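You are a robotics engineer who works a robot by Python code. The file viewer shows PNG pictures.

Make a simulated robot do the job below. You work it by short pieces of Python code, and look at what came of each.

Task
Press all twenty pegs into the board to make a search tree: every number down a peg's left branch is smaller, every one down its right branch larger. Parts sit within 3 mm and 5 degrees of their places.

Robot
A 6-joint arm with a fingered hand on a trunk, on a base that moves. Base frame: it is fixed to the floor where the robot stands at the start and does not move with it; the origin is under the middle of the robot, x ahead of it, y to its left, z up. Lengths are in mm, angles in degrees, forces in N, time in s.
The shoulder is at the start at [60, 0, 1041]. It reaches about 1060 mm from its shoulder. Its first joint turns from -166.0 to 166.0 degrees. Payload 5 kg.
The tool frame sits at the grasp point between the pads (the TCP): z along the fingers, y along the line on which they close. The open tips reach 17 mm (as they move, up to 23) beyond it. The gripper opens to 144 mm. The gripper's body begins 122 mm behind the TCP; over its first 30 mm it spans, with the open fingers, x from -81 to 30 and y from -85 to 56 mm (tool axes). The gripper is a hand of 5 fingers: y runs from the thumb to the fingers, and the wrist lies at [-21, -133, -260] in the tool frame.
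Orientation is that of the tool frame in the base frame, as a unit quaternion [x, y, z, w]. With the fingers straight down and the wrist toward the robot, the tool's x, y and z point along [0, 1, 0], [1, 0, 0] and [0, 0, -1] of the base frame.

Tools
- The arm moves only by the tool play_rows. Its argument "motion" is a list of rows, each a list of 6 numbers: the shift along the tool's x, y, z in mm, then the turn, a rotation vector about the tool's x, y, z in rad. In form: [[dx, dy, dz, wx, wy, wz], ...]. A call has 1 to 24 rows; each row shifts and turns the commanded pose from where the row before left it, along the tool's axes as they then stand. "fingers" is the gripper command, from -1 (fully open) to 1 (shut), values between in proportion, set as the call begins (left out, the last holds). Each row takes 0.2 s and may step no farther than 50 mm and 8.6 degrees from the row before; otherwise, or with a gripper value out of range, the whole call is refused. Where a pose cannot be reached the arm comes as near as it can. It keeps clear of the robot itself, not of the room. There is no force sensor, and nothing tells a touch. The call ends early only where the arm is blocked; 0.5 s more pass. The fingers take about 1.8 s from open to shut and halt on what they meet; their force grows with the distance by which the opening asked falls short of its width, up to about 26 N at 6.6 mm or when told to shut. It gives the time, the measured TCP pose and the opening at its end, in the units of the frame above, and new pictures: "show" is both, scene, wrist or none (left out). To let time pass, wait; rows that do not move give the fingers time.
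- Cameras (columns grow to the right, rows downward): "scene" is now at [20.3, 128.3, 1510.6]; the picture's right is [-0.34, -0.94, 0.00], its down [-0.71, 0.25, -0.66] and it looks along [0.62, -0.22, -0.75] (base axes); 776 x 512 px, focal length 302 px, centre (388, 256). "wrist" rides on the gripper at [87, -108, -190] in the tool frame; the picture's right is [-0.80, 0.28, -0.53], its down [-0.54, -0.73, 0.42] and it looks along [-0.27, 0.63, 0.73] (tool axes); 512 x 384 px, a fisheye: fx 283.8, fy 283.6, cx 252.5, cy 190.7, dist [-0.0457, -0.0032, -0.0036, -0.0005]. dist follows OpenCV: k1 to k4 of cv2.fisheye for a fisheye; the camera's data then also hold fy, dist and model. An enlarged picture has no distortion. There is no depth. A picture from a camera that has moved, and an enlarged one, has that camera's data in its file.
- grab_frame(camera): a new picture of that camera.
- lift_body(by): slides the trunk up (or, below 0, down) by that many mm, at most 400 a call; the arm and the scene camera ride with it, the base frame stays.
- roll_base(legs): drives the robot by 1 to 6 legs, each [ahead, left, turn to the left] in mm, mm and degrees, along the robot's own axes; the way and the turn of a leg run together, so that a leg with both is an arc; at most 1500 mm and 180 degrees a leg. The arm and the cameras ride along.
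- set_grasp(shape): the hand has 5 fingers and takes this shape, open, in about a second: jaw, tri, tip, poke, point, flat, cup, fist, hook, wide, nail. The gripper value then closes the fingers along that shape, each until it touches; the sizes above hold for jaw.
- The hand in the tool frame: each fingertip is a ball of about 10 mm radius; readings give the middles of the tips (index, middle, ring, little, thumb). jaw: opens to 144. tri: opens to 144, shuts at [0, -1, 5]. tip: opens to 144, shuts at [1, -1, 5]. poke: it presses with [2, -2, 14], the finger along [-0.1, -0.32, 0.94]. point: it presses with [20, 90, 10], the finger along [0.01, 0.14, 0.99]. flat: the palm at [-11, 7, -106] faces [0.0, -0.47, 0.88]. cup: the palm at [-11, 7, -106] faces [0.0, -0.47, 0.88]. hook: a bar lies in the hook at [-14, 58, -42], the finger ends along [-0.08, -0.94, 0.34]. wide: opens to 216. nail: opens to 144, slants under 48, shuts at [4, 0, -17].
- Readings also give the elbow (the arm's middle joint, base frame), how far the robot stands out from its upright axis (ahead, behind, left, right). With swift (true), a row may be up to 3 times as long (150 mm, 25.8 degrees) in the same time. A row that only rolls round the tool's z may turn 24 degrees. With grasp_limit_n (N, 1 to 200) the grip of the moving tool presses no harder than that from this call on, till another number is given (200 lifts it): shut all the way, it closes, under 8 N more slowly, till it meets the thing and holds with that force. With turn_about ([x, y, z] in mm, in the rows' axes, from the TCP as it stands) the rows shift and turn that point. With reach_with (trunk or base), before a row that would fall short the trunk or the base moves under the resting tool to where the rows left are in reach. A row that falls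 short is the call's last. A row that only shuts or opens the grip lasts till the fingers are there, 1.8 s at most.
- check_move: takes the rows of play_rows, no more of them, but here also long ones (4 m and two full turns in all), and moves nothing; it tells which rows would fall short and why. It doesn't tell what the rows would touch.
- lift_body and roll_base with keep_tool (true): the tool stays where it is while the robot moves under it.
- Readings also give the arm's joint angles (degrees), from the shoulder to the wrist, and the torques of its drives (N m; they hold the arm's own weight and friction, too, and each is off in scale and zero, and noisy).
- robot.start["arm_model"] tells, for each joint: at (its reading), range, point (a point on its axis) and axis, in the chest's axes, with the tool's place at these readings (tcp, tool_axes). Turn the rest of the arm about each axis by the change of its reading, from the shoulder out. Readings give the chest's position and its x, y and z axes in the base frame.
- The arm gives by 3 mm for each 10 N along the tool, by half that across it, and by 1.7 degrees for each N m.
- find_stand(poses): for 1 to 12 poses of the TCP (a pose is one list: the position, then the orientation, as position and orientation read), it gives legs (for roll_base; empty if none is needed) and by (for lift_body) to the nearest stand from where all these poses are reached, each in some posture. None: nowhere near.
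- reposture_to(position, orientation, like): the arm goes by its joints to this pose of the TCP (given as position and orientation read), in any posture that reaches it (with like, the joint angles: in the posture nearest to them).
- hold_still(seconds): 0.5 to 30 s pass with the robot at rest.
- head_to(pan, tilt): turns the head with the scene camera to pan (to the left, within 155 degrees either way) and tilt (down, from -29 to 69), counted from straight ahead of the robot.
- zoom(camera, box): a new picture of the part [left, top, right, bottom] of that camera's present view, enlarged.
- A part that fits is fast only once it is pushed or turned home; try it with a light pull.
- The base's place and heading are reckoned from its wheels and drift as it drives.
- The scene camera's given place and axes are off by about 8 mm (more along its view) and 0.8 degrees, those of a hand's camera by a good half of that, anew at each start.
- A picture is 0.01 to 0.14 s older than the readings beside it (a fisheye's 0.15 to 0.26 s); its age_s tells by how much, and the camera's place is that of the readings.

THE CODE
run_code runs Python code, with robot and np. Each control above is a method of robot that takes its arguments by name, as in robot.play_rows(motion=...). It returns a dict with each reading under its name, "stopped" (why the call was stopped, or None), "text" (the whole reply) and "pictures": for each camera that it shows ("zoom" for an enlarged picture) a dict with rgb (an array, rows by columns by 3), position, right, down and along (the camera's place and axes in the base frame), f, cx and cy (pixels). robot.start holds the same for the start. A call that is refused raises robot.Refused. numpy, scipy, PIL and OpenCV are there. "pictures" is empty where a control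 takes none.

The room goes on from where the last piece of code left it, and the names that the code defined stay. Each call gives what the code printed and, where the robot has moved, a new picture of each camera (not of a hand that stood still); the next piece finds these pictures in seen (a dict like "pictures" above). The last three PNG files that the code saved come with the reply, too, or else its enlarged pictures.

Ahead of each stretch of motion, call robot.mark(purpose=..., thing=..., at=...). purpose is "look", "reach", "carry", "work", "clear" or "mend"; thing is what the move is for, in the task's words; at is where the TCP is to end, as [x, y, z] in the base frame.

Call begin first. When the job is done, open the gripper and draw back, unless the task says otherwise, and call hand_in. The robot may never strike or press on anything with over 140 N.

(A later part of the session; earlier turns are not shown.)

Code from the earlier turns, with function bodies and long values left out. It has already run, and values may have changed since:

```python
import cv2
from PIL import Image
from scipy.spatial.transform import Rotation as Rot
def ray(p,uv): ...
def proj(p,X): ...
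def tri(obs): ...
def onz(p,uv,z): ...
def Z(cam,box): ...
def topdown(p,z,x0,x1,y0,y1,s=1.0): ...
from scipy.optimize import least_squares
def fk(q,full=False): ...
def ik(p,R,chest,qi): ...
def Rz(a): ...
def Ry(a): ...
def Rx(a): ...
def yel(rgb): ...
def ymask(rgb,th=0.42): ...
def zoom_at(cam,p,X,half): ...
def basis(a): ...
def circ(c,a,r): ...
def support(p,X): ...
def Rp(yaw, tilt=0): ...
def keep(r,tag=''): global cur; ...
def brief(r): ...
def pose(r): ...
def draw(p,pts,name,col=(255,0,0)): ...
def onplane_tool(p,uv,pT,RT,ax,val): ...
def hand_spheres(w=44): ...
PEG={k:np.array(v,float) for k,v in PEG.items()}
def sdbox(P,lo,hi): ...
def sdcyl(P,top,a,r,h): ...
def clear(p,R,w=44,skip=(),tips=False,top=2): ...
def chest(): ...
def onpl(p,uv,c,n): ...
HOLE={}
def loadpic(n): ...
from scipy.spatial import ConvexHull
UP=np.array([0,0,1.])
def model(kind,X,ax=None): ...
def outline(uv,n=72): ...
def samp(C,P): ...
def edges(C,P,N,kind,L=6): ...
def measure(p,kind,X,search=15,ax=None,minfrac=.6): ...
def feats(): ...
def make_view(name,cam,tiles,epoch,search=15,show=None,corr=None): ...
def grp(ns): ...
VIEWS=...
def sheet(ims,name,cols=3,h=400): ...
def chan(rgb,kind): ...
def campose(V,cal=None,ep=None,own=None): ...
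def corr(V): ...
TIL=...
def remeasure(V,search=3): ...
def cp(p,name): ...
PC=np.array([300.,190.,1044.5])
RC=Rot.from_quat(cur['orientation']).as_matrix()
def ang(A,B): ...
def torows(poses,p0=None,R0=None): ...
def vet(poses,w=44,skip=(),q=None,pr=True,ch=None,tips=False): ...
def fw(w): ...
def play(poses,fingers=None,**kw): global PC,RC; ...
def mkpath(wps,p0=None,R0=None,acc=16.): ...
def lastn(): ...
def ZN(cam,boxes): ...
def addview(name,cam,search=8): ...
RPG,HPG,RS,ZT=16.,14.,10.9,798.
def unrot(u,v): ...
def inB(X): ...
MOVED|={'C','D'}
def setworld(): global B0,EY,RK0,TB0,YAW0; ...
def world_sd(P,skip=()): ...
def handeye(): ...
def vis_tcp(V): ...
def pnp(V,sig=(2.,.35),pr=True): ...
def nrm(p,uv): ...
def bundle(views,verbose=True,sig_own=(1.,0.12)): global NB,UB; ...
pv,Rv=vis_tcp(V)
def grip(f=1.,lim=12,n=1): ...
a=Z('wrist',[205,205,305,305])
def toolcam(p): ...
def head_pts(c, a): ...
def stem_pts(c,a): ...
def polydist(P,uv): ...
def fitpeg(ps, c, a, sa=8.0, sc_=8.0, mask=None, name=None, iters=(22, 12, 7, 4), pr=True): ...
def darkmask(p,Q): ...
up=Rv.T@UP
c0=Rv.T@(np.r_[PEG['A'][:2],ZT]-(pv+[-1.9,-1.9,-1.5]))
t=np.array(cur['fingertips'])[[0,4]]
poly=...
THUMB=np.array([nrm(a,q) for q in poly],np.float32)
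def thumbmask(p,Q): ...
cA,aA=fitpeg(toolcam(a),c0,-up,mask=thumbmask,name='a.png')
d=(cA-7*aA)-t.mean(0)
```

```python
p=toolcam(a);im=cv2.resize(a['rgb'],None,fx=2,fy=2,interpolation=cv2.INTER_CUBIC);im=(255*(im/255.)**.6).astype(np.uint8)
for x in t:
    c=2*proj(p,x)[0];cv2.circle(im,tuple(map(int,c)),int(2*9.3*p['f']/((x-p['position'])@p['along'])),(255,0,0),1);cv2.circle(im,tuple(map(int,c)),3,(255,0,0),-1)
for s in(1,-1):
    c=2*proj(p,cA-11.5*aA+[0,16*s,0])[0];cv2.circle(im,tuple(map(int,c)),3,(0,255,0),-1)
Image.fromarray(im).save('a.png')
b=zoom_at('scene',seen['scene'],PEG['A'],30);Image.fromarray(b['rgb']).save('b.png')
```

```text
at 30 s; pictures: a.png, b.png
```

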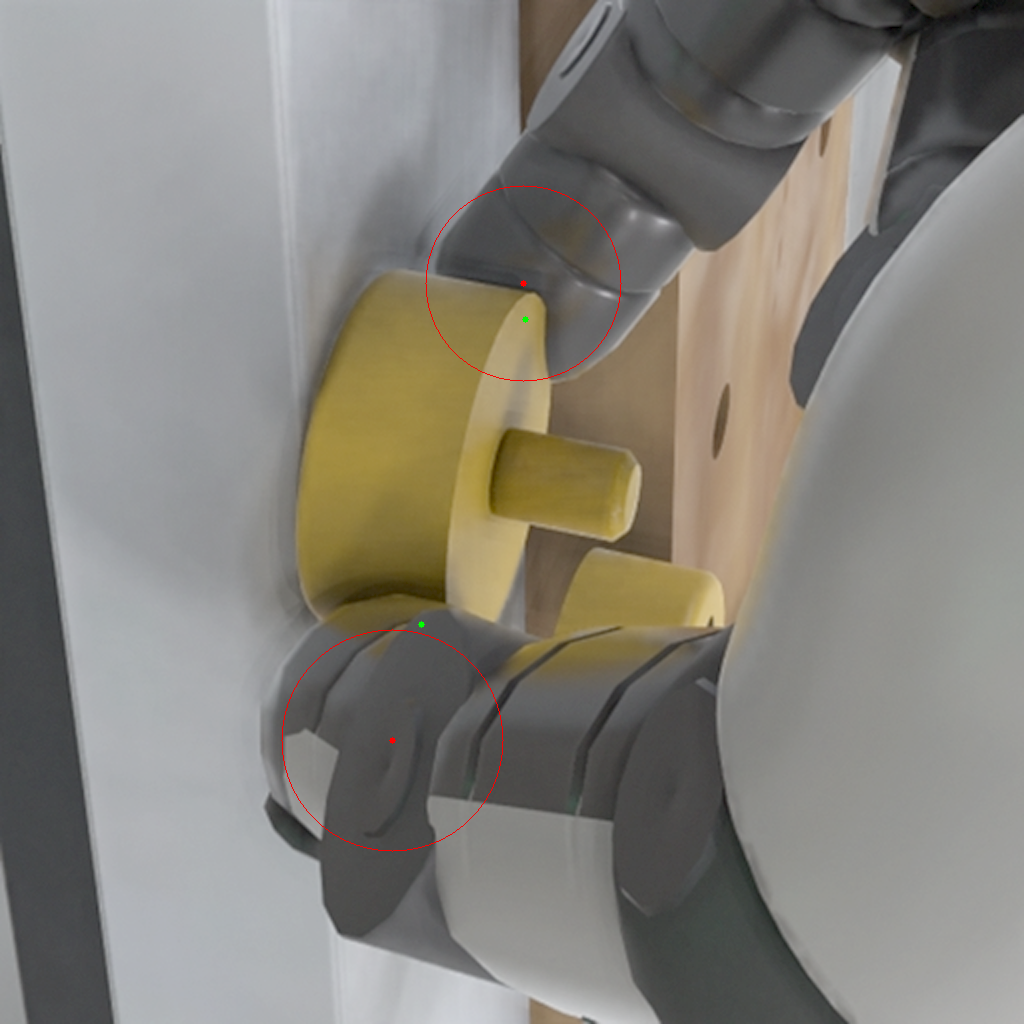

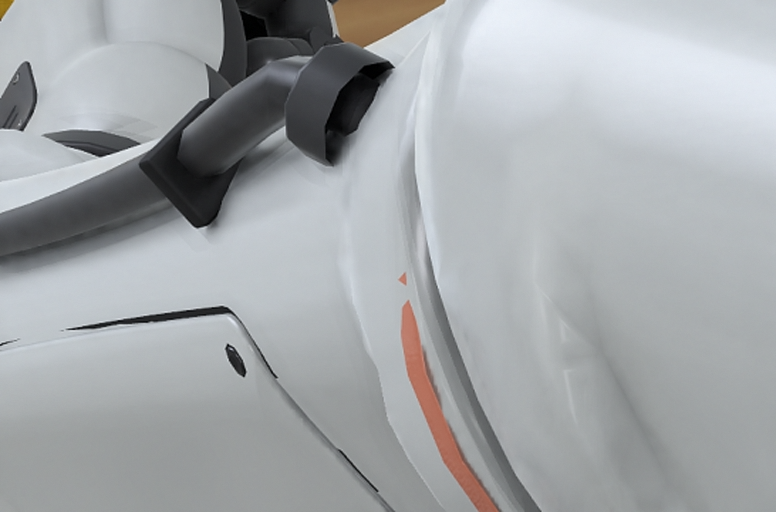

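```python
PEG_A0=PEG.pop('A');MOVED.add('A')
midA=cA-7*aA-4*np.array([-.37,.46,.81])
RB=Rp(5,-40.2);print('axis',RB@aA)
spot=np.array([460.,3,ZT+18+16])
P2=mkpath([(PC+[0,0,45],RC,30,22),(spot+[0,0,45]-RB@midA,RB,47,20),(spot+[0,0,15]-RB@midA,RB,25)])
vet(P2,w=30)
robot.mark(purpose='carry',thing='stem-up peg, onto its rim to turn it over',at=(spot-RB@midA).round().tolist())
r=play(P2)
```

```text
axis [-0.1  1.   0. ]
15 rows; ik err 0.0 max dq [ 5.  4.  3. 23.  7. 19.] min|J6| 27 end [ 22.  19. 102.  46.  65. -68.] 
   clear [(13.8, '74', 'little', 14), (22.6, 'rack', 'idx', 0), (26.4, 'table', 'idx', 0), (27.8, '87', 'idx', 0)]
t 34.1 pos [460.3  -3.7 847.5] err [ 0.6  0.9 -2.4] ang 0.22 open 26.1 q [ 22.  20. 102.  46.  65. -68.] chest z 893.0
at 34 s; pictures: scene, wrist
```

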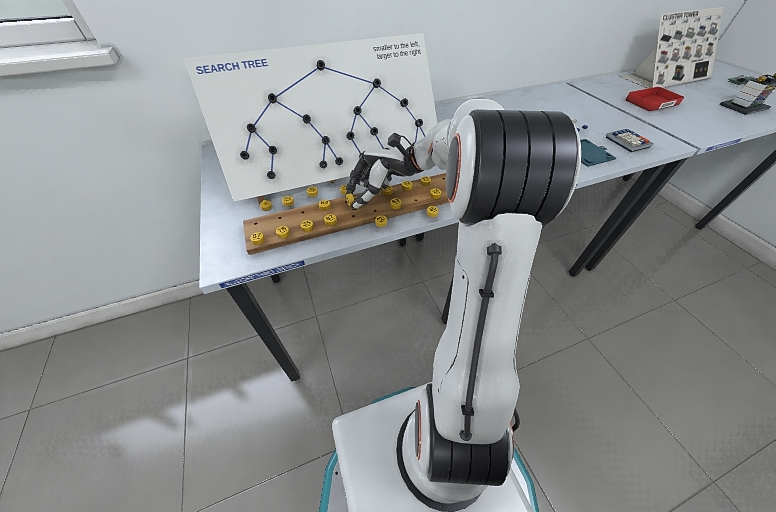

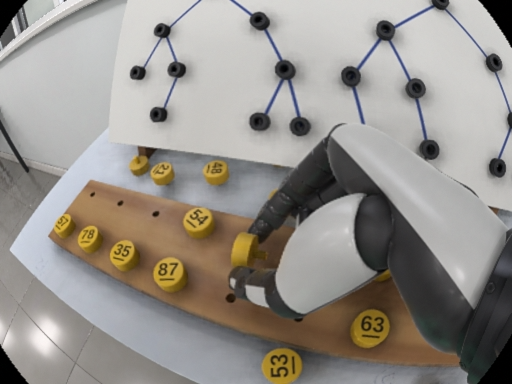

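```python
TIL['W5']=ZN('wrist',[[205,205,305,305],[80,140,230,290],[120,10,320,145],[320,10,510,175],[240,290,400,384]])
TIL['S5']=ZN('scene',[[325,165,405,220],[235,85,400,240]])
V=addview('W5','wrist',6);V2=addview('S5','scene',4)
for v in(V,V2):print(' '.join('%s(%.1f,%.1f|%.1f,%.2f)'%(k,*m['shift'],m['dr'],m['good']) for k,m in v['meas'].items()))
sheet(V['ims'][:3]+V['ims'][3:]+[V2['ims'][0]],'a.png',3,512)
```

```text
hf5(-2.1,-1.1|0.2,0.88) hb1(-0.9,-0.5|0.1,1.00) hb2(-1.1,-0.5|0.1,1.00) hb3(-1.4,-0.7|0.1,1.00) p78(-1.2,-0.9|-0.3,0.94) p35(-1.4,-1.0|-0.3,0.99) p87(-1.7,-1.1|-0.3,0.99) p54(-1.8,-0.9|-0.2,1.00) p21(-1.5,-0.6|-0.3,1.00) p48(-1.6,-0.6|-0.3,0.83) pB(-1.4,-0.5|-0.3,0.88) sLLL(-1.2,0.2|-0.1,1.00) sLL(-1.4,0.4|-0.1,1.00) sLLR(-1.5,0.2|-0.1,0.99) sLLRL(-1.4,-0.1|-0.1,1.00) sL(-1.8,0.6|-0.1,0.76) sLR(-2.2,0.3|-0.1,1.00) sLRR(-2.2,-0.1|0.0,0.90) sLRRL(-2.0,-0.2|-0.0,0.94) sLRRR(-2.2,-0.3|0.0,1.00) sT(-2.6,1.0|-0.2,1.00) sRL(-2.7,0.2|0.0,1.00) sRLL(-2.4,0.0|0.0,1.00) sRLR(-2.7,-0.1|0.1,0.92) sRLRR(-3.0,-0.1|0.2,0.88) sRR(-3.3,-0.1|-0.1,0.97) sRRR(-3.1,-0.4|-0.1,0.96) sRRRL(-3.0,-0.6|-0.2,0.71) sR(-3.2,0.3|-0.1,0.97) p63(-2.5,-1.4|-0.3,1.00) p53(-2.3,-1.5|-0.3,0.99)
hb5(-0.2,-0.0|0.1,0.67) hf5(-0.1,-0.0|0.2,1.00) hf6(-0.1,-0.0|0.2,1.00) p63(-0.1,-0.2|-0.2,1.00) p74(-0.2,-0.2|-0.2,0.69) sLLL(-0.4,-0.2|-0.1,1.00) sLL(-0.2,-0.2|-0.0,0.96) sLLR(-0.2,-0.2|-0.0,0.93) sLLRL(-0.2,-0.1|0.0,1.00) sL(-0.2,-0.2|0.0,0.94) sLR(-0.2,-0.1|0.0,0.96) sLRR(-0.1,-0.2|0.0,0.94) sLRRL(-0.1,-0.2|-0.0,1.00) sLRRR(-0.1,-0.1|-0.0,1.00) sRL(-0.2,-0.2|0.0,0.96) sRLL(-0.2,-0.2|0.0,0.97) sRLR(-0.1,-0.2|0.0,0.93) sRR(-0.1,-0.2|-0.0,0.97) sRRR(-0.1,-0.1|-0.0,0.96) hb1(-0.2,-0.1|0.0,1.00) hb2(-0.1,-0.1|0.0,1.00) hb3(-0.2,-0.1|0.0,1.00) hf8(-0.2,-0.1|0.0,1.00) p78(-0.3,-0.3|-0.3,0.92) p35(-0.3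,-0.4|-0.3,1.00) p87(-0.3,-0.4|-0.3,0.99) p54(-0.3,-0.4|-0.3,1.00) p32(-0.1,-0.4|-0.4,0.99) p27(-0.1,-0.4|-0.4,1.00) p21(-0.3,-0.4|-0.3,1.00) p48(-0.2,-0.3|-0.3,1.00) p53(-0.2,-0.3|-0.2,1.00) pB(-0.4,-0.5|-0.3,0.94)
at 34 s; pictures: a.png
```

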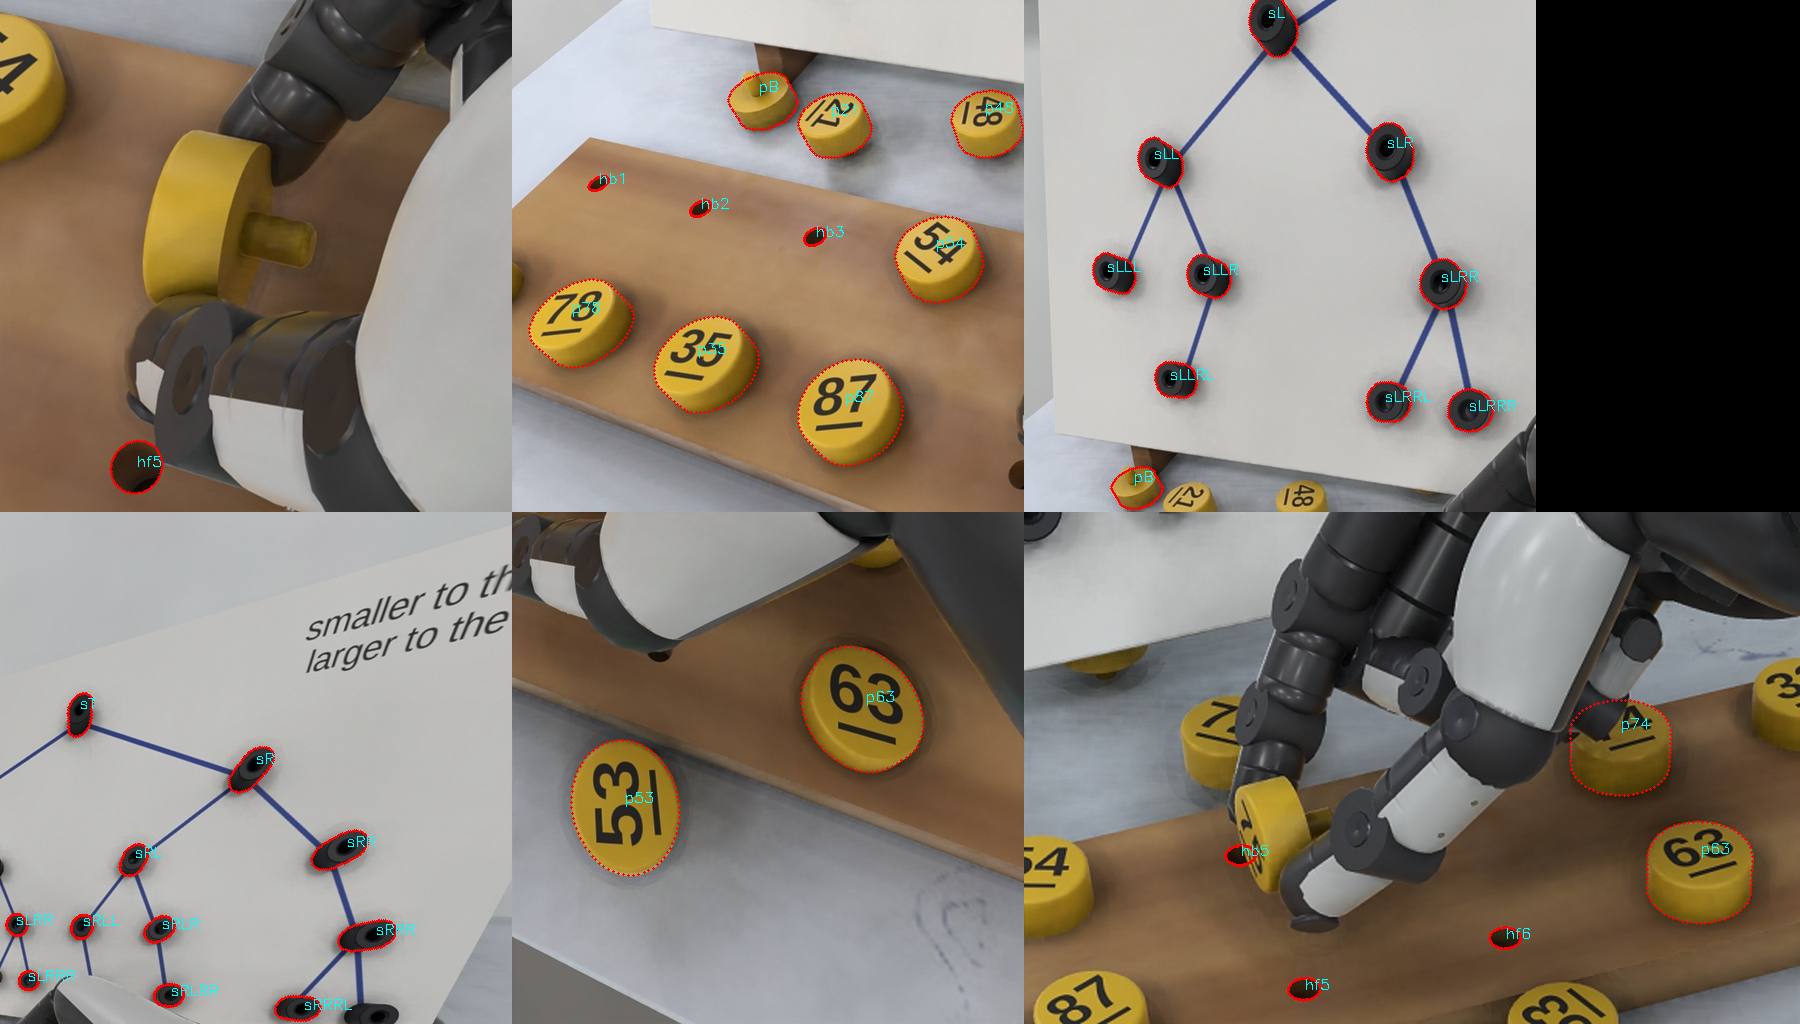

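```python
V2['meas'].pop('hb5',None)
RPG,HPG=15.8,13.7
bundle(VIEWS)
# shape from known pegs
def shapefit(items):
    E=[]
    for p,X in items:
        P,N=outline(proj(p,head_pts(X,UP)),120);off,ok=edges(chan(p['rgb'],'p'),P,N,'p',5);E.append((p,X,(P+off[:,None]*N)[ok],p['f']/((X-p['position'])@p['along'])))
    def f(x):
        r=[]
        for i,(p,X,Q,sc) in enumerate(E):
            c=X+x[3+2*i]*p['right']+x[4+2*i]*p['down'];R,H,fl=x[:3]
            M=np.vstack([circ(c,UP,R-fl),circ(c-UP*fl*.293,UP,R-fl*.293),circ(c-UP*fl,UP,R),circ(c-UP*H,UP,R)]);r.append(polydist(Q,proj(p,M))/sc)
        return np.concatenate(r)
    s=least_squares(f,np.r_[15.8,13.7,1.2,np.zeros(2*len(E))],loss='cauchy',f_scale=.1);print(s.x.round(2).tolist(),np.median(np.abs(s.fun)))
g=lambda v,i:cp(loadpic(TIL[v][i]),v)
shapefit([(g('W5',1),PEG['87']),(g('W5',1),PEG['54']),(g('W5',4),PEG['63']),(g('W5',4),PEG['53']),(g('W3',0),PEG['21']),(g('W3',1),PEG['48']),(g('W3',5),PEG['45']),(g('W3',3),PEG['53'])])
pv,Rv=vis_tcp(V);print(pv,pv-PC,np.degrees(Rot.from_matrix(Rv@RC.T).as_rotvec()))
c1,a1=fitpeg([g('W5',0)],pv+Rv@(midA+7*aA),Rv@aA,mask=thumbmask,name='a.png');print('tool mid',Rv.T@(c1-7*a1-pv),Rv.T@a1,cur['fingertips'][0],cur['fingertips'][4])
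ps=g('S5',0);im=ps['rgb'].copy()
for q in proj(ps,np.vstack([circ(c1,a1,RPG-.5),circ(c1-a1*HPG,a1,RPG)]))[::2]:cv2.circle(im,tuple(map(int,q)),1,(255,0,0),-1)
for x in np.array(cur['fingertips'])[[0,4]]@Rv.T+pv:cv2.circle(im,tuple(map(int,proj(ps,x)[0])),int(9.5*ps['f']/((x-ps['position'])@ps['along'])),(0,255,0),1)
Image.fromarray(im[180:480,130:430]).resize((900,900),Image.BICUBIC).save('b.png')
```

```text
shift [-1.1  1.   1.1] ZT 799.8 wrist [0.35, -3.17, -5.45, 0.33, -0.51, -0.07] +- [0.51, 0.58, 1.41, 0.07, 0.06, 0.07]
scene [3.28, -1.19, -15.98, -0.28, -0.08, -0.48] ep {0: [-0.65, -0.45, 0.02]} NB [-0.8183, -0.0278, 0.5741]
S0 41 rms 0.29 [-0.45, -0.1, -0.22, 0.0, -0.02, 0.02] []
W0 36 rms 0.32 [0.44, 0.09, -0.9, 0.01, -0.02, -0.01] []
W1 21 rms 0.20 [-0.22, 0.53, -0.37, -0.04, 0.01, 0.05] []
S1 35 rms 0.28 [0.05, -0.05, -0.02, 0.01, -0.0, 0.0] []
S2 22 rms 0.29 [0.16, 0.43, 0.55, -0.01, 0.03, -0.02] []
W2 23 rms 0.35 [0.3, -0.47, 0.64, 0.01, -0.04, -0.04] []
W3 26 rms 0.20 [-0.01, 0.39, -0.14, 0.01, -0.05, 0.02] []
S3 31 rms 0.33 [0.05, -0.3, 0.11, 0.01, 0.01, 0.02] []
W4 9 rms 0.17 [0.09, 0.54, 0.47, -0.03, 0.02, 0.01] []
W5 31 rms 0.35 [-0.35, -1.12, 0.01, 0.05, 0.03, 0.05] []
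S5 32 rms 0.33 [-0.02, 0.02, -0.16, -0.01, 0.0, -0.0] []
[15.87, 14.04, 1.35, -0.1, -0.18, -0.07, -0.24, 0.13, -0.25, -0.04, -0.1, 0.33, 0.06, 0.26, 0.05, 0.36, 0.03, 0.34, 0.11] 0.034872326261844874
[461.3  -7.1 849.6] [ 1.7 -2.6 -0.3] [ 0.2  0.1 -0.1]
peg face [460.8   7.6 848.8] mid [461.3   0.6 848.8] axis [-0.072, 0.997, -0.0] n 89 rms 0.63 sd [0.31, 0.2, 0.54, 0.18, 0.21]
tool mid [5.4 0.6 5.6] [0.8 0.  0.6] [0.3, 22.1, 6.2] [1.0, -25.5, 4.6]
at 34 s; pictures: a.png, b.png
```

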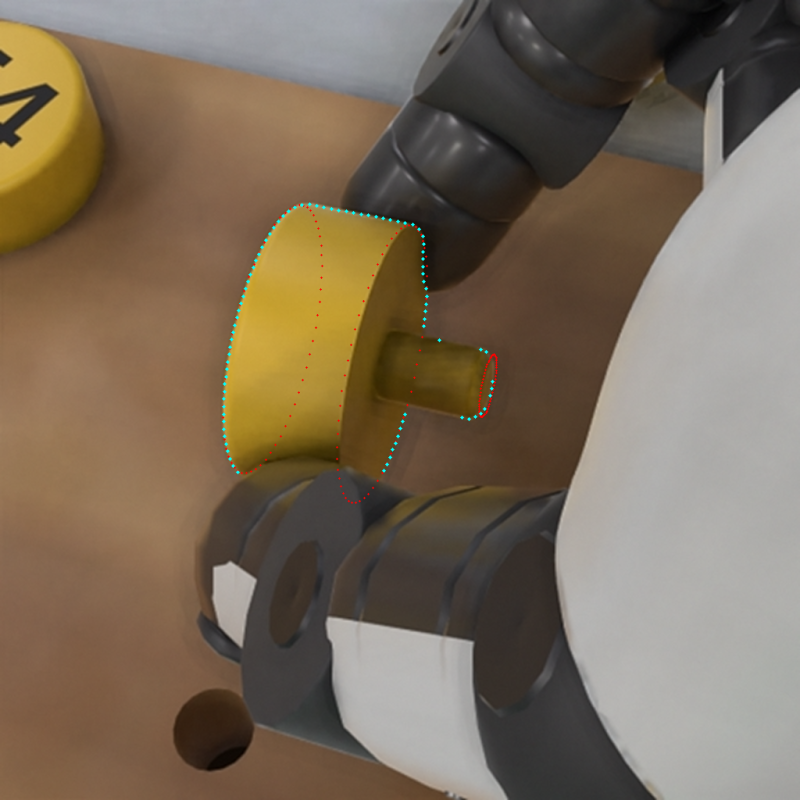

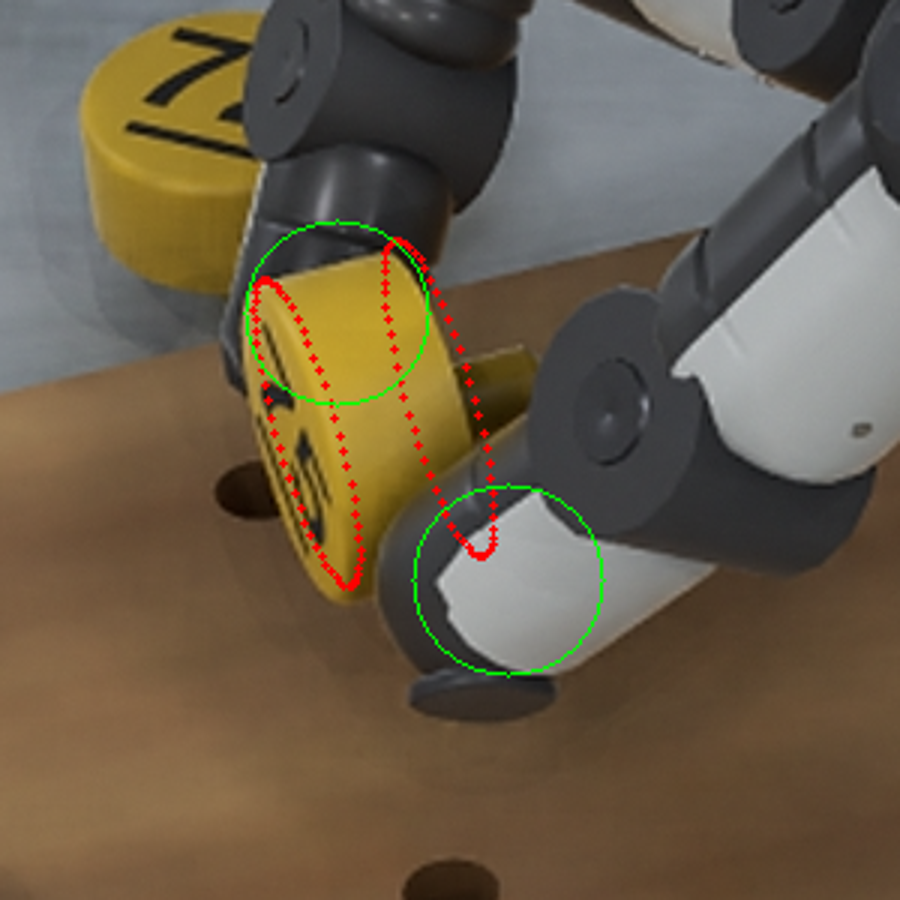

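```python
RPG,HPG=15.92,14.05
def head_pts(c,a):
    return np.vstack([circ(c,a,RPG-1.35),circ(c-a*.4,a,RPG-.4),circ(c-a*1.35,a,RPG),circ(c-a*HPG,a,RPG)])
def tm(p,Q): return thumbmask(p,Q) if p['rgb'].shape[1]==512 else np.zeros(len(Q),bool)
c1,a1=fitpeg([g('W5',0),g('S5',0)],c1,a1,mask=tm,iters=(8,5,4))
mid=c1-7*a1;DP=pv-PC;dz=ZT+18+16-mid[2];print('dz',dz)
Pd=mkpath([(PC+[0,0,dz-.2],RC,7)],acc=8);vet([(p+DP,R) for p,R in Pd],w=30)
r=play(Pd)
robot.mark(purpose='reach',thing='the same peg, from its number side',at=(mid+[0,0,dz]).round().tolist())
r=grip(fw(46))
a=Z('wrist',[195,200,315,310]);Image.fromarray(a['rgb']).save('a.png')
```

```text
peg face [462.2   8.9 846.3] mid [462.8   2.  846.2] axis [-0.075, 0.997, 0.021] n 169 rms 0.89 sd [0.05, 0.02, 0.05, 0.12, 0.14]
dz -12.41218707840244
3 rows; ik err 0.0 max dq [0. 0. 0. 0. 0. 1.] min|J6| 64 end [ 22.  21. 102.  47.  64. -70.] 
   clear [(-0.2, '74', 'little', 2), (11.0, 'rack', 'little', 2), (25.2, '63', 'little', 2)]
t 35.2 pos [460.3  -5.  835.6] err [ 0.6 -0.4 -1.7] ang 0.29 open 26.1 q [ 22.  21. 102.  48.  64. -70.] chest z 893.1
t 36.9 open 45.2 tips [0.8, 34.7, 5.8] [1.9, -35.4, 4.6] err [ 0.5 -0.4 -1.5] None
at 37 s; pictures: scene, wrist, a.png
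```

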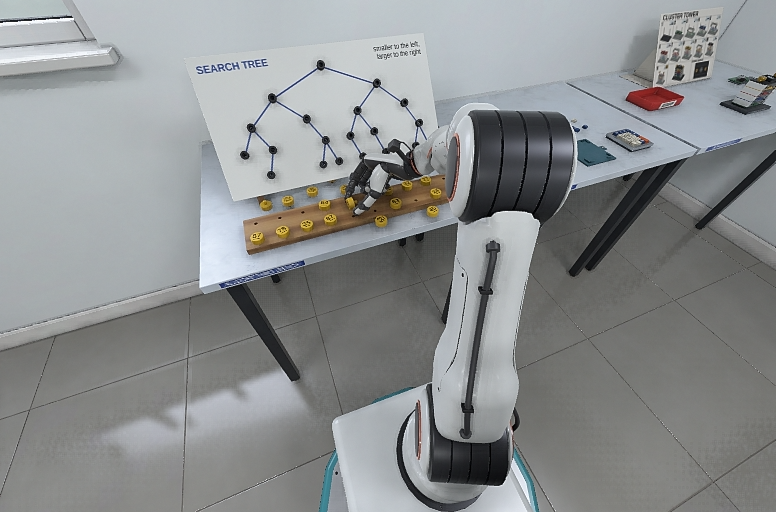

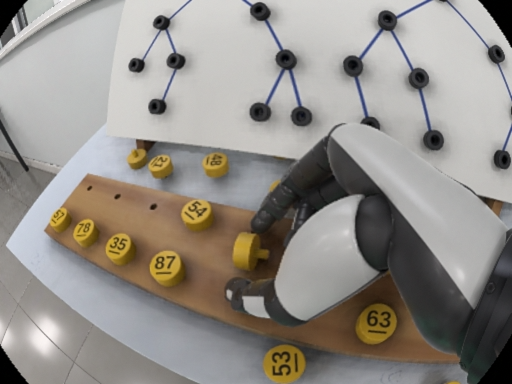

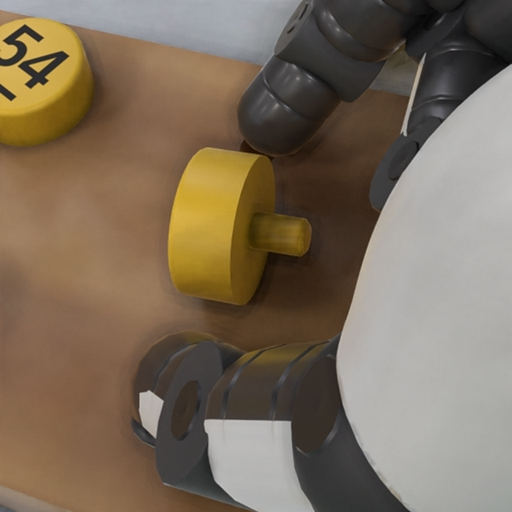

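```python
def look(name,boxes,search=4,cam='wrist',drop=(),pr=True):
    TIL[name]=ZN(cam,boxes);V=addview(name,cam,search)
    for k in list(V['meas']):
        if k in drop or abs(V['meas'][k]['dr'])>.6 or V['meas'][k]['good']<.68:del V['meas'][k]
    pnp(V,pr=pr)
    if cam=='wrist':
        global pv,Rv,DP
        pv,Rv=vis_tcp(V);DP=pv-PC
        if pr:print('vis',pv,'DP',DP,'dR',np.degrees(Rot.from_matrix(Rv@RC.T).as_rotvec()).round(2).tolist(),list(V['meas']))
    return V
V=look('W6',[[130,180,300,310],[230,0,460,160]])
c1,a1=fitpeg([g('W6',0)],c1+[0,0,dz],a1,name='a.png')
mid=c1-7*a1
GP=np.array([.7,-.3,6.]);yawA=np.degrees(np.arctan2(-a1[0],a1[1]));print(yawA)
tgt=np.r_[(c1-3.8*a1)[:2],ZT+34]
P3=mkpath([(tgt+[0,0,2]-Rp(yawA,5)@GP-DP*.5,Rp(yawA,5),47,40),(tgt-Rp(yawA,50)@GP-[0,-.6,-.5],Rp(yawA,50),47)]);vet(P3,w=46)
print(np.array([R.T@(tgt-p) for p,R in P3]))
```

```text
pnp 13 rms 0.25 [-0.19, -0.09, 1.32, 0.04, -0.11, -0.12] sd [0.13, 0.32, 0.29, 0.04, 0.05, 0.05]
vis [460.4  -5.5 836.6] DP [ 0.7 -0.9 -0.7] dR [0.24, 0.08, -0.08] ['hb3', 'p87', 'p54', 'p21', 'sLR', 'sLRR', 'sLRRL', 'sLRRR', 'sRL', 'sRLL', 'sRLR', 'sRLRR', 'sR']
peg face [461.9   9.4 831.9] mid [462.6   2.4 832.3] axis [-0.103, 0.993, -0.052] n 118 rms 0.46 sd [0.14, 0.1, 0.28, 0.18, 0.13]
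5.901554380396761
14 rows; ik err 0.0 max dq [ 4.  3.  1. 19.  6. 15.] min|J6| 32 end [-22.  15. 110. -92.  60.  33.] 
   clear [(5.6, '74', 'little', 0), (15.6, 'rack', 'little', 0), (16.5, '54', 'idx', 13), (22.5, '87', 'thumb', 13)]
[[ 5.1  3.3  8.7]
 [ 4.6  3.   8.1]
 [ 3.7  2.4  7.4]
 [ 2.8  1.8  7.1]
 [ 1.8  1.2  7.2]
 [ 1.   0.6  7.7]
 [ 0.6  0.1  8. ]
 [ 0.7 -0.1  7.8]
 [ 0.8 -0.1  7.3]
 [ 0.8 -0.2  7. ]
 [ 0.8 -0.3  6.8]
 [ 0.7 -0.3  6.7]
 [ 0.7 -0.3  6.8]
 [ 0.7 -0.4  6.8]]
at 37 s; pictures: a.png
```

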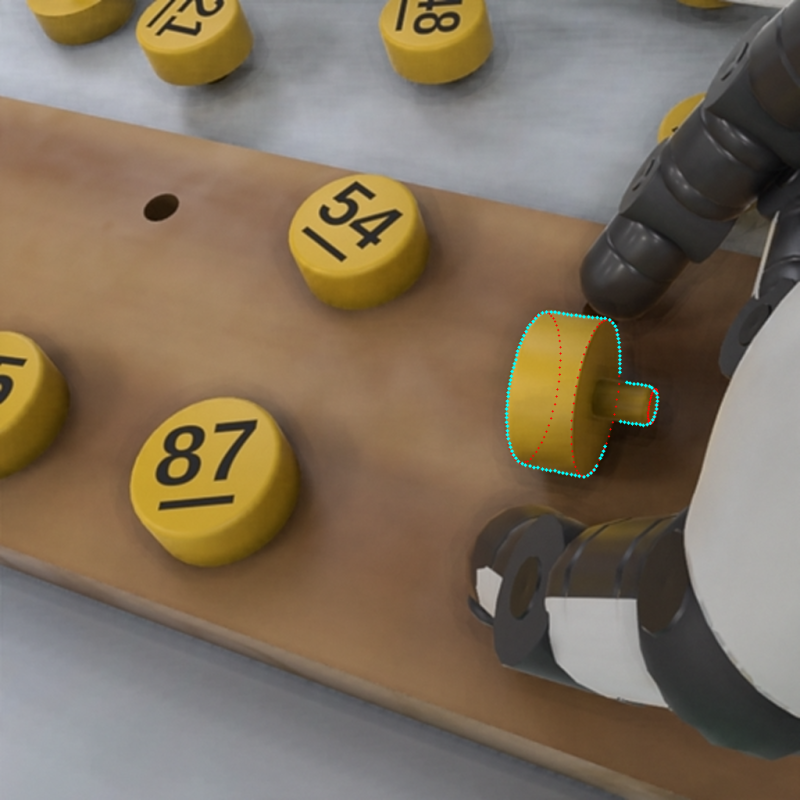

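```python
r=play(P3)
V=look('W7',[[195,200,305,310],[215,40,345,170],[320,0,440,130]])
c2,a2=fitpeg([g('W7',0)],c1,a1,mask=thumbmask,name='a.png')
print('grasp pt in tool',Rv.T@(c2-3.8*a2-pv),Rv.T@(tgt-pv),cur['fingertips'][0],cur['fingertips'][4])
```

```text
t 40.9 pos [461.4   9.  838.1] err [-0.8 -1.4 -0.6] ang 0.30 open 46.6 q [-22.  15. 110. -92.  59.  33.] chest z 893.9
pnp 9 rms 0.24 [-0.78, 1.01, -0.66, 0.03, 0.12, 0.12] sd [0.14, 0.29, 0.21, 0.04, 0.03, 0.06]
vis [461.5  10.8 837.8] DP [-0.7  0.5 -0.9] dR [0.19, -0.04, 0.22] ['hb5', 'hf5', 'hb3', 'p48', 'sLL', 'sLLR', 'sLLRL', 'sL', 'sLR']
peg face [462.1   7.7 832.8] mid [462.9   0.7 833.2] axis [-0.111, 0.993, -0.045] n 45 rms 0.23 sd [0.56, 0.77, 0.19, 1.09, 1.93]
grasp pt in tool [-0.9  0.3  8.5] [-0.3  0.2  6.6] [0.7, 32.9, 5.5] [-1.0, -34.1, 5.1]
at 41 s; pictures: scene, wrist, a.png
```

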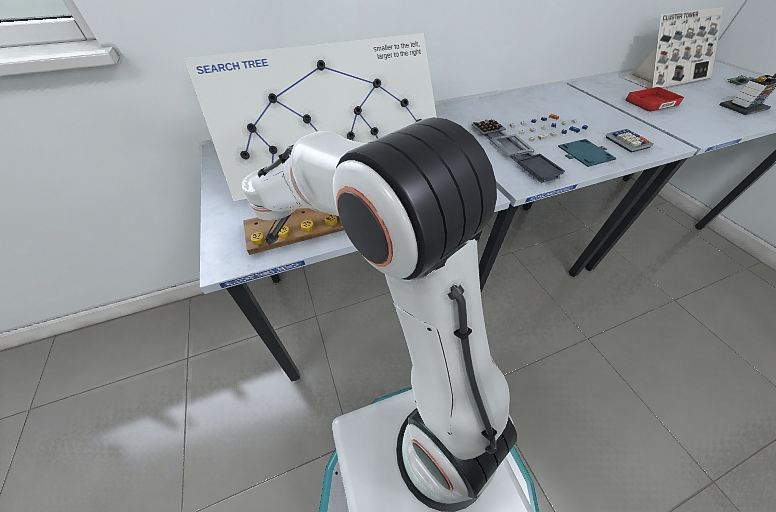

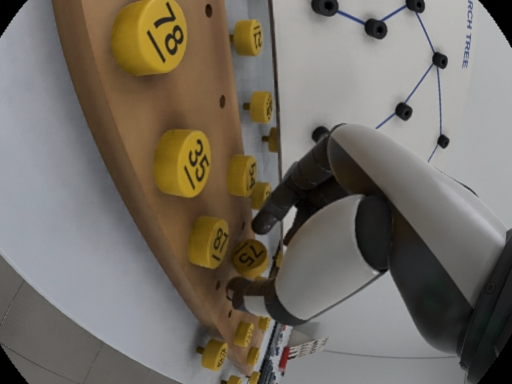

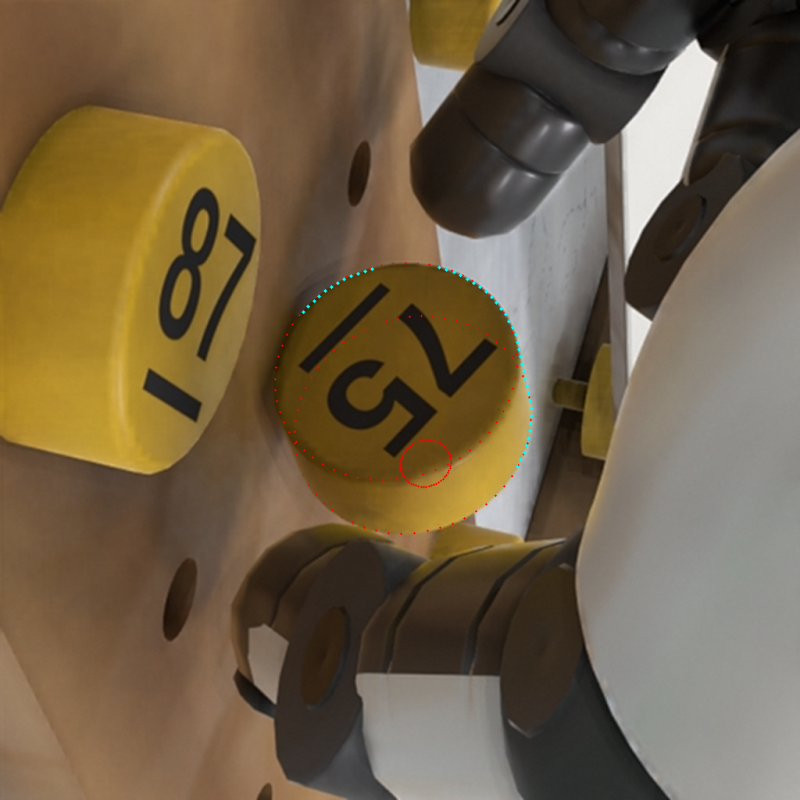

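```python
r=grip()
a=Z('wrist',[205,205,305,305])
cA,aA=fitpeg(toolcam(a),Rv.T@(c1-pv),Rv.T@(a1*[1,1,0]),mask=thumbmask,name='a.png',sa=3,sc_=3)
def align(R,at,aw):
    # smallest turn of R that takes the tool-frame axis at onto aw
    u=R@at;v=np.cross(u,aw);s=np.linalg.norm(v)
    return R if s<1e-9 else Rot.from_rotvec(v/s*np.arctan2(s,u@aw)).as_matrix()@R
for yaw in(-10,0,10,20,30):
    R=align(Rp(yaw,-40),aA,UP);print(yaw,[clear(HOLE[h]+[0,0,15]-R@cA,R,44,top=2) for h in('f5','b5')])
```

```text
t 42.6 open 30.2 tips [0.9, 24.1, 4.8] [0.0, -23.1, 3.2] err [-0.8 -1.2 -0.6] None
peg face [2.7 2.6 3.9] mid [-2.   2.7  9.1] axis [0.665, -0.015, -0.746] n 46 rms 0.46 sd [0.29, 0.35, 0.53, 0.9, 1.73]
-10 [[(0.0, '63', 'little'), (5.1, 'rack', 'little')], [(0.0, '74', 'little'), (2.3, '72', 'tip')]]
0 [[(5.1, 'rack', 'little'), (8.3, '63', 'little')], [(3.1, '72', 'tip'), (5.1, 'rack', 'little')]]
10 [[(5.1, 'rack', 'little'), (14.7, '63', 'little')], [(5.5, '72', 'tip'), (9.0, 'rack', 'little')]]
20 [[(5.1, 'rack', 'little'), (11.4, '74', 'little')], [(9.1, '72', 'tip'), (13.1, 'rack', 'little')]]
30 [[(5.1, 'rack', 'little'), (16.6, '74', 'little')], [(12.9, '72', 'ring'), (16.8, 'rack', 'little')]]
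at 43 s; pictures: scene, wrist, a.png
```

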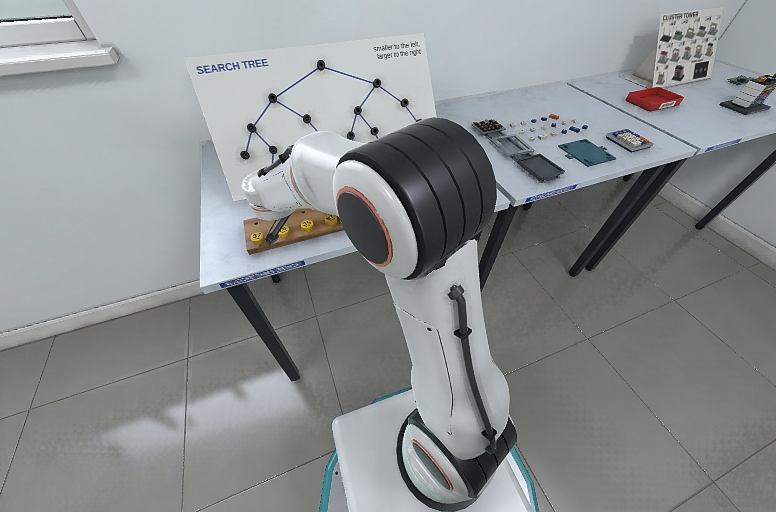

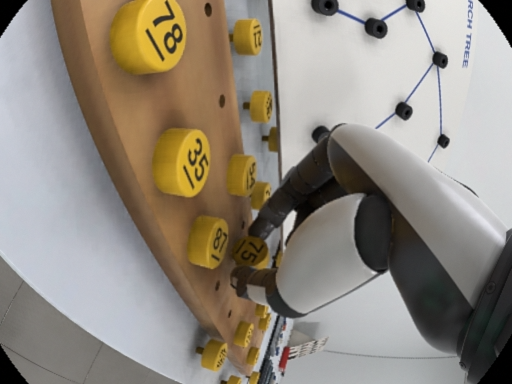

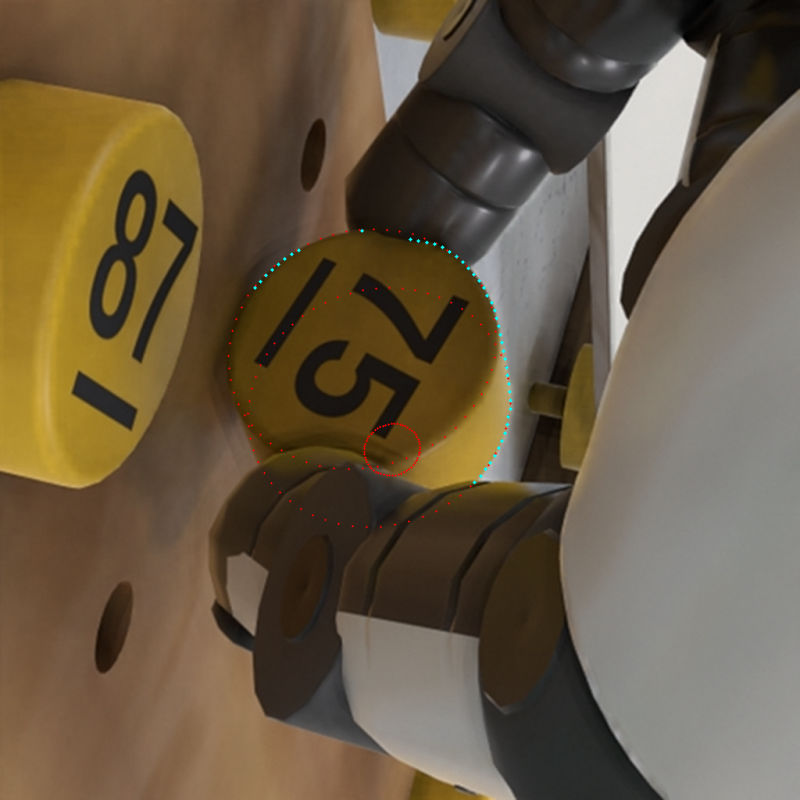

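```python
R=align(Rp(25,-40),aA,UP)
P4=mkpath([(PC+[0,0,35],RC,30,17),(HOLE['f5']+[0,0,26+32]-R@cA,R,47,14),(HOLE['f5']+[0,0,26+8]-R@cA,R,20)]);vet(P4,w=30)
robot.mark(purpose='carry',thing='peg 75, into the rack until all numbers are known',at=(HOLE['f5']+[0,0,15]-R@cA).round().tolist())
r=play(P4)
V=look('W8',[[205,205,305,305],[100,130,260,290],[270,0,470,150]])
c2,a2=fitpeg([g('W8',0)],pv+Rv@cA,Rv@aA,mask=thumbmask,name='a.png',sa=3,sc_=3)
print('stem tip - hole',c2-26*a2-HOLE['f5'],'tool',Rv.T@(c2-pv),Rv.T@a2)
```

```text
15 rows; ik err 0.0 max dq [ 5.  4.  2. 18.  8. 15.] min|J6| 41 end [ 23.  27.  91.  30.  88. -82.] 
   clear [(24.1, 'rack', 'little', 14), (27.0, '74', 'little', 14), (28.4, '54', 'idx', 0), (32.5, '87', 'thumb', 0)]
t 46.7 pos [427.6  -1.6 851.9] err [ 1.8 -1.4 -1. ] ang 0.40 open 29.8 q [ 23.  27.  90.  30.  88. -82.] chest z 894.0
pnp 19 rms 0.37 [-1.29, -1.59, 0.62, 0.02, 0.06, -0.11] sd [0.2, 0.21, 0.21, 0.03, 0.04, 0.03]
vis [424.9  -4.6 852.8] DP [-0.9 -4.4 -0.1] dR [0.26, 0.16, -0.28] ['hb5', 'hb1', 'hb2', 'hb3', 'p57', 'p78', 'p35', 'p87', 'p54', 'p21', 'pB', 'sL', 'sLR', 'sLRR', 'sLRRL', 'sRL', 'sRLL', 'sRLLR', 'sRLR']
peg face [424.8   0.7 852.2] mid [424.7   0.6 845.2] axis [0.005, 0.014, 1.0] n 77 rms 0.66 sd [0.12, 0.17, 0.28, 0.73, 0.99]
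stem tip - hole [-1.6 -4.8  8.4] tool [3.2 2.1 3.7] [ 0.7 -0.  -0.7]
at 47 s; pictures: scene, wrist, a.png
```

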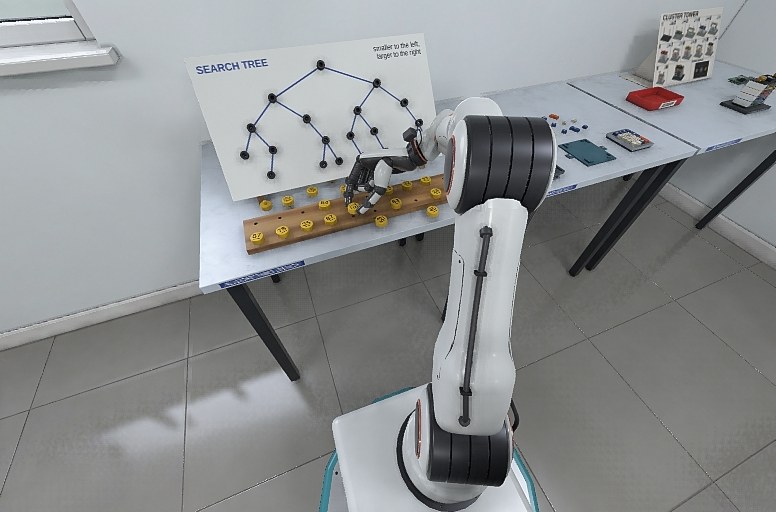

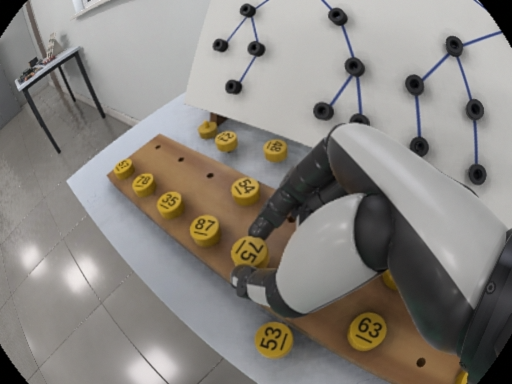

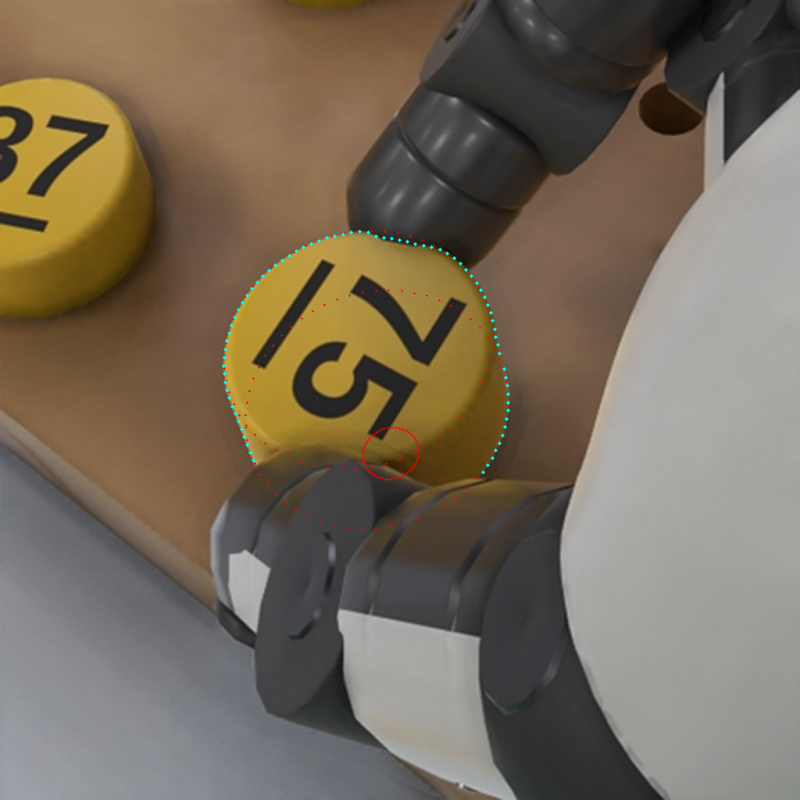

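```python
V2=look('S8',[[305,170,405,235],[235,85,400,240]],cam='scene')
def tm(p,Q): return thumbmask(p,Q) if p['rgb'].shape[1]==512 else np.zeros(len(Q),bool)
c2,a2=fitpeg([g('W8',0),g('S8',0)],c2,a2,mask=tm,name='a.png',iters=(8,5,4))
e=c2-26*a2-HOLE['f5'];print(e)
r=play(mkpath([(PC-e+[0,0,2.5],RC,5)],acc=8))
V=look('W9',[[205,205,305,305],[100,130,260,290],[270,0,470,150]])
V2=look('S9',[[305,170,405,235],[235,85,400,240]],cam='scene')
c3,a3=fitpeg([g('W9',0),g('S9',0)],c2-e+[0,0,2.5],a2,mask=tm,name='b.png',iters=(12,8,5,4))
e=c3-26*a3-HOLE['f5'];print(e)
```

```text
pnp 32 rms 0.33 [-0.02, -0.05, -0.07, -0.0, -0.0, 0.0] sd [0.3, 0.48, 0.56, 0.02, 0.04, 0.02]
peg face [424.2   0.1 852.1] mid [424.9   0.6 845.2] axis [-0.096, -0.071, 0.993] n 147 rms 1.30 sd [0.05, 0.05, 0.06, 0.54, 0.71]
[ 0.5 -3.1  8.5]
t 47.5 pos [425.2   2.7 845.9] err [-0.2 -0.3 -1. ] ang 0.36 open 29.8 q [ 23.  27.  91.  31.  87. -82.] chest z 894.0
pnp 18 rms 0.43 [-0.29, -2.67, 2.41, -0.02, 0.06, -0.09] sd [0.2, 0.23, 0.19, 0.03, 0.03, 0.04]
vis [425.7   0.1 847.9] DP [ 0.3 -2.9  1. ] dR [0.3, 0.21, -0.23] ['hb1', 'hb2', 'hb3', 'p57', 'p78', 'p35', 'p87', 'p54', 'p21', 'sL', 'sLR', 'sLRR', 'sLRRL', 'sRL', 'sRLL', 'sRLLR', 'sRLR', 'sRLRR']
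pnp 30 rms 0.32 [-0.08, 0.03, -0.24, -0.0, -0.01, 0.0] sd [0.32, 0.51, 0.59, 0.02, 0.04, 0.03]
peg face [426.2   6.3 845.9] mid [426.1   6.1 838.9] axis [0.015, 0.018, 1.0] n 152 rms 0.82 sd [0.04, 0.02, 0.04, 0.33, 0.39]
[-0.4  0.7  2.1]
at 48 s; pictures: scene, wrist
```

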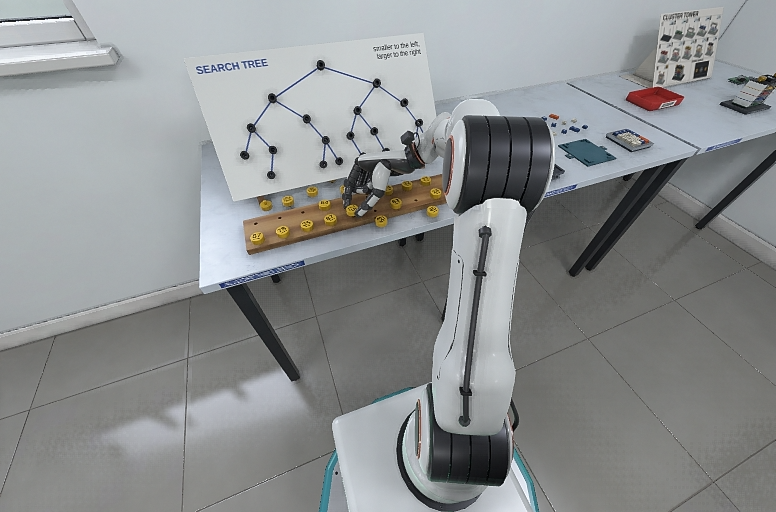

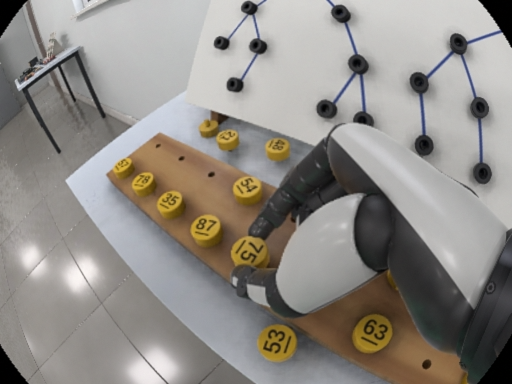

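```python
r=play([(PC+[.3,-.6,-1.5],RC),(PC+[.3,-.6,-5],RC),(PC+[.3,-.6,-9],RC),(PC+[.3,-.6,-12.5],RC)])
V=look('W10',[[205,205,305,305],[100,130,260,290],[270,0,470,150]])
c4,a4=fitpeg([g('W10',0)],c3-[0,0,12],UP,mask=tm,name='a.png',sa=3,sc_=3)
print(c4-HOLE['f5'])
b=Z('scene',[325,185,385,225]);Image.fromarray(b['rgb']).save('b.png')
```

```text
t 48.7 pos [427.8   1.  834.4] err [ 2.1 -1.4  0. ] ang 0.36 open 29.8 q [ 23.  28.  91.  32.  86. -83.] chest z 894.0
pnp 19 rms 0.48 [-2.19, -1.56, 2.72, -0.03, -0.06, -0.1] sd [0.18, 0.22, 0.18, 0.03, 0.03, 0.04]
vis [426.6  -0.8 836.5] DP [ 0.9 -3.2  2.2] dR [0.27, 0.2, -0.24] ['hb1', 'hb2', 'hb3', 'p57', 'p78', 'p35', 'p87', 'p54', 'p21', 'sL', 'sLR', 'sLRR', 'sLRRL', 'sLRRR', 'sRL', 'sRLL', 'sRLLR', 'sRLR', 'sRLRR']
peg face [426.4   4.4 836.1] mid [426.4   4.3 829.1] axis [0.01, 0.015, 1.0] n 78 rms 0.64 sd [0.11, 0.16, 0.27, 0.72, 0.96]
[ 0.2 -0.7 18.4]
at 49 s; pictures: scene, wrist, a.png, b.png
```

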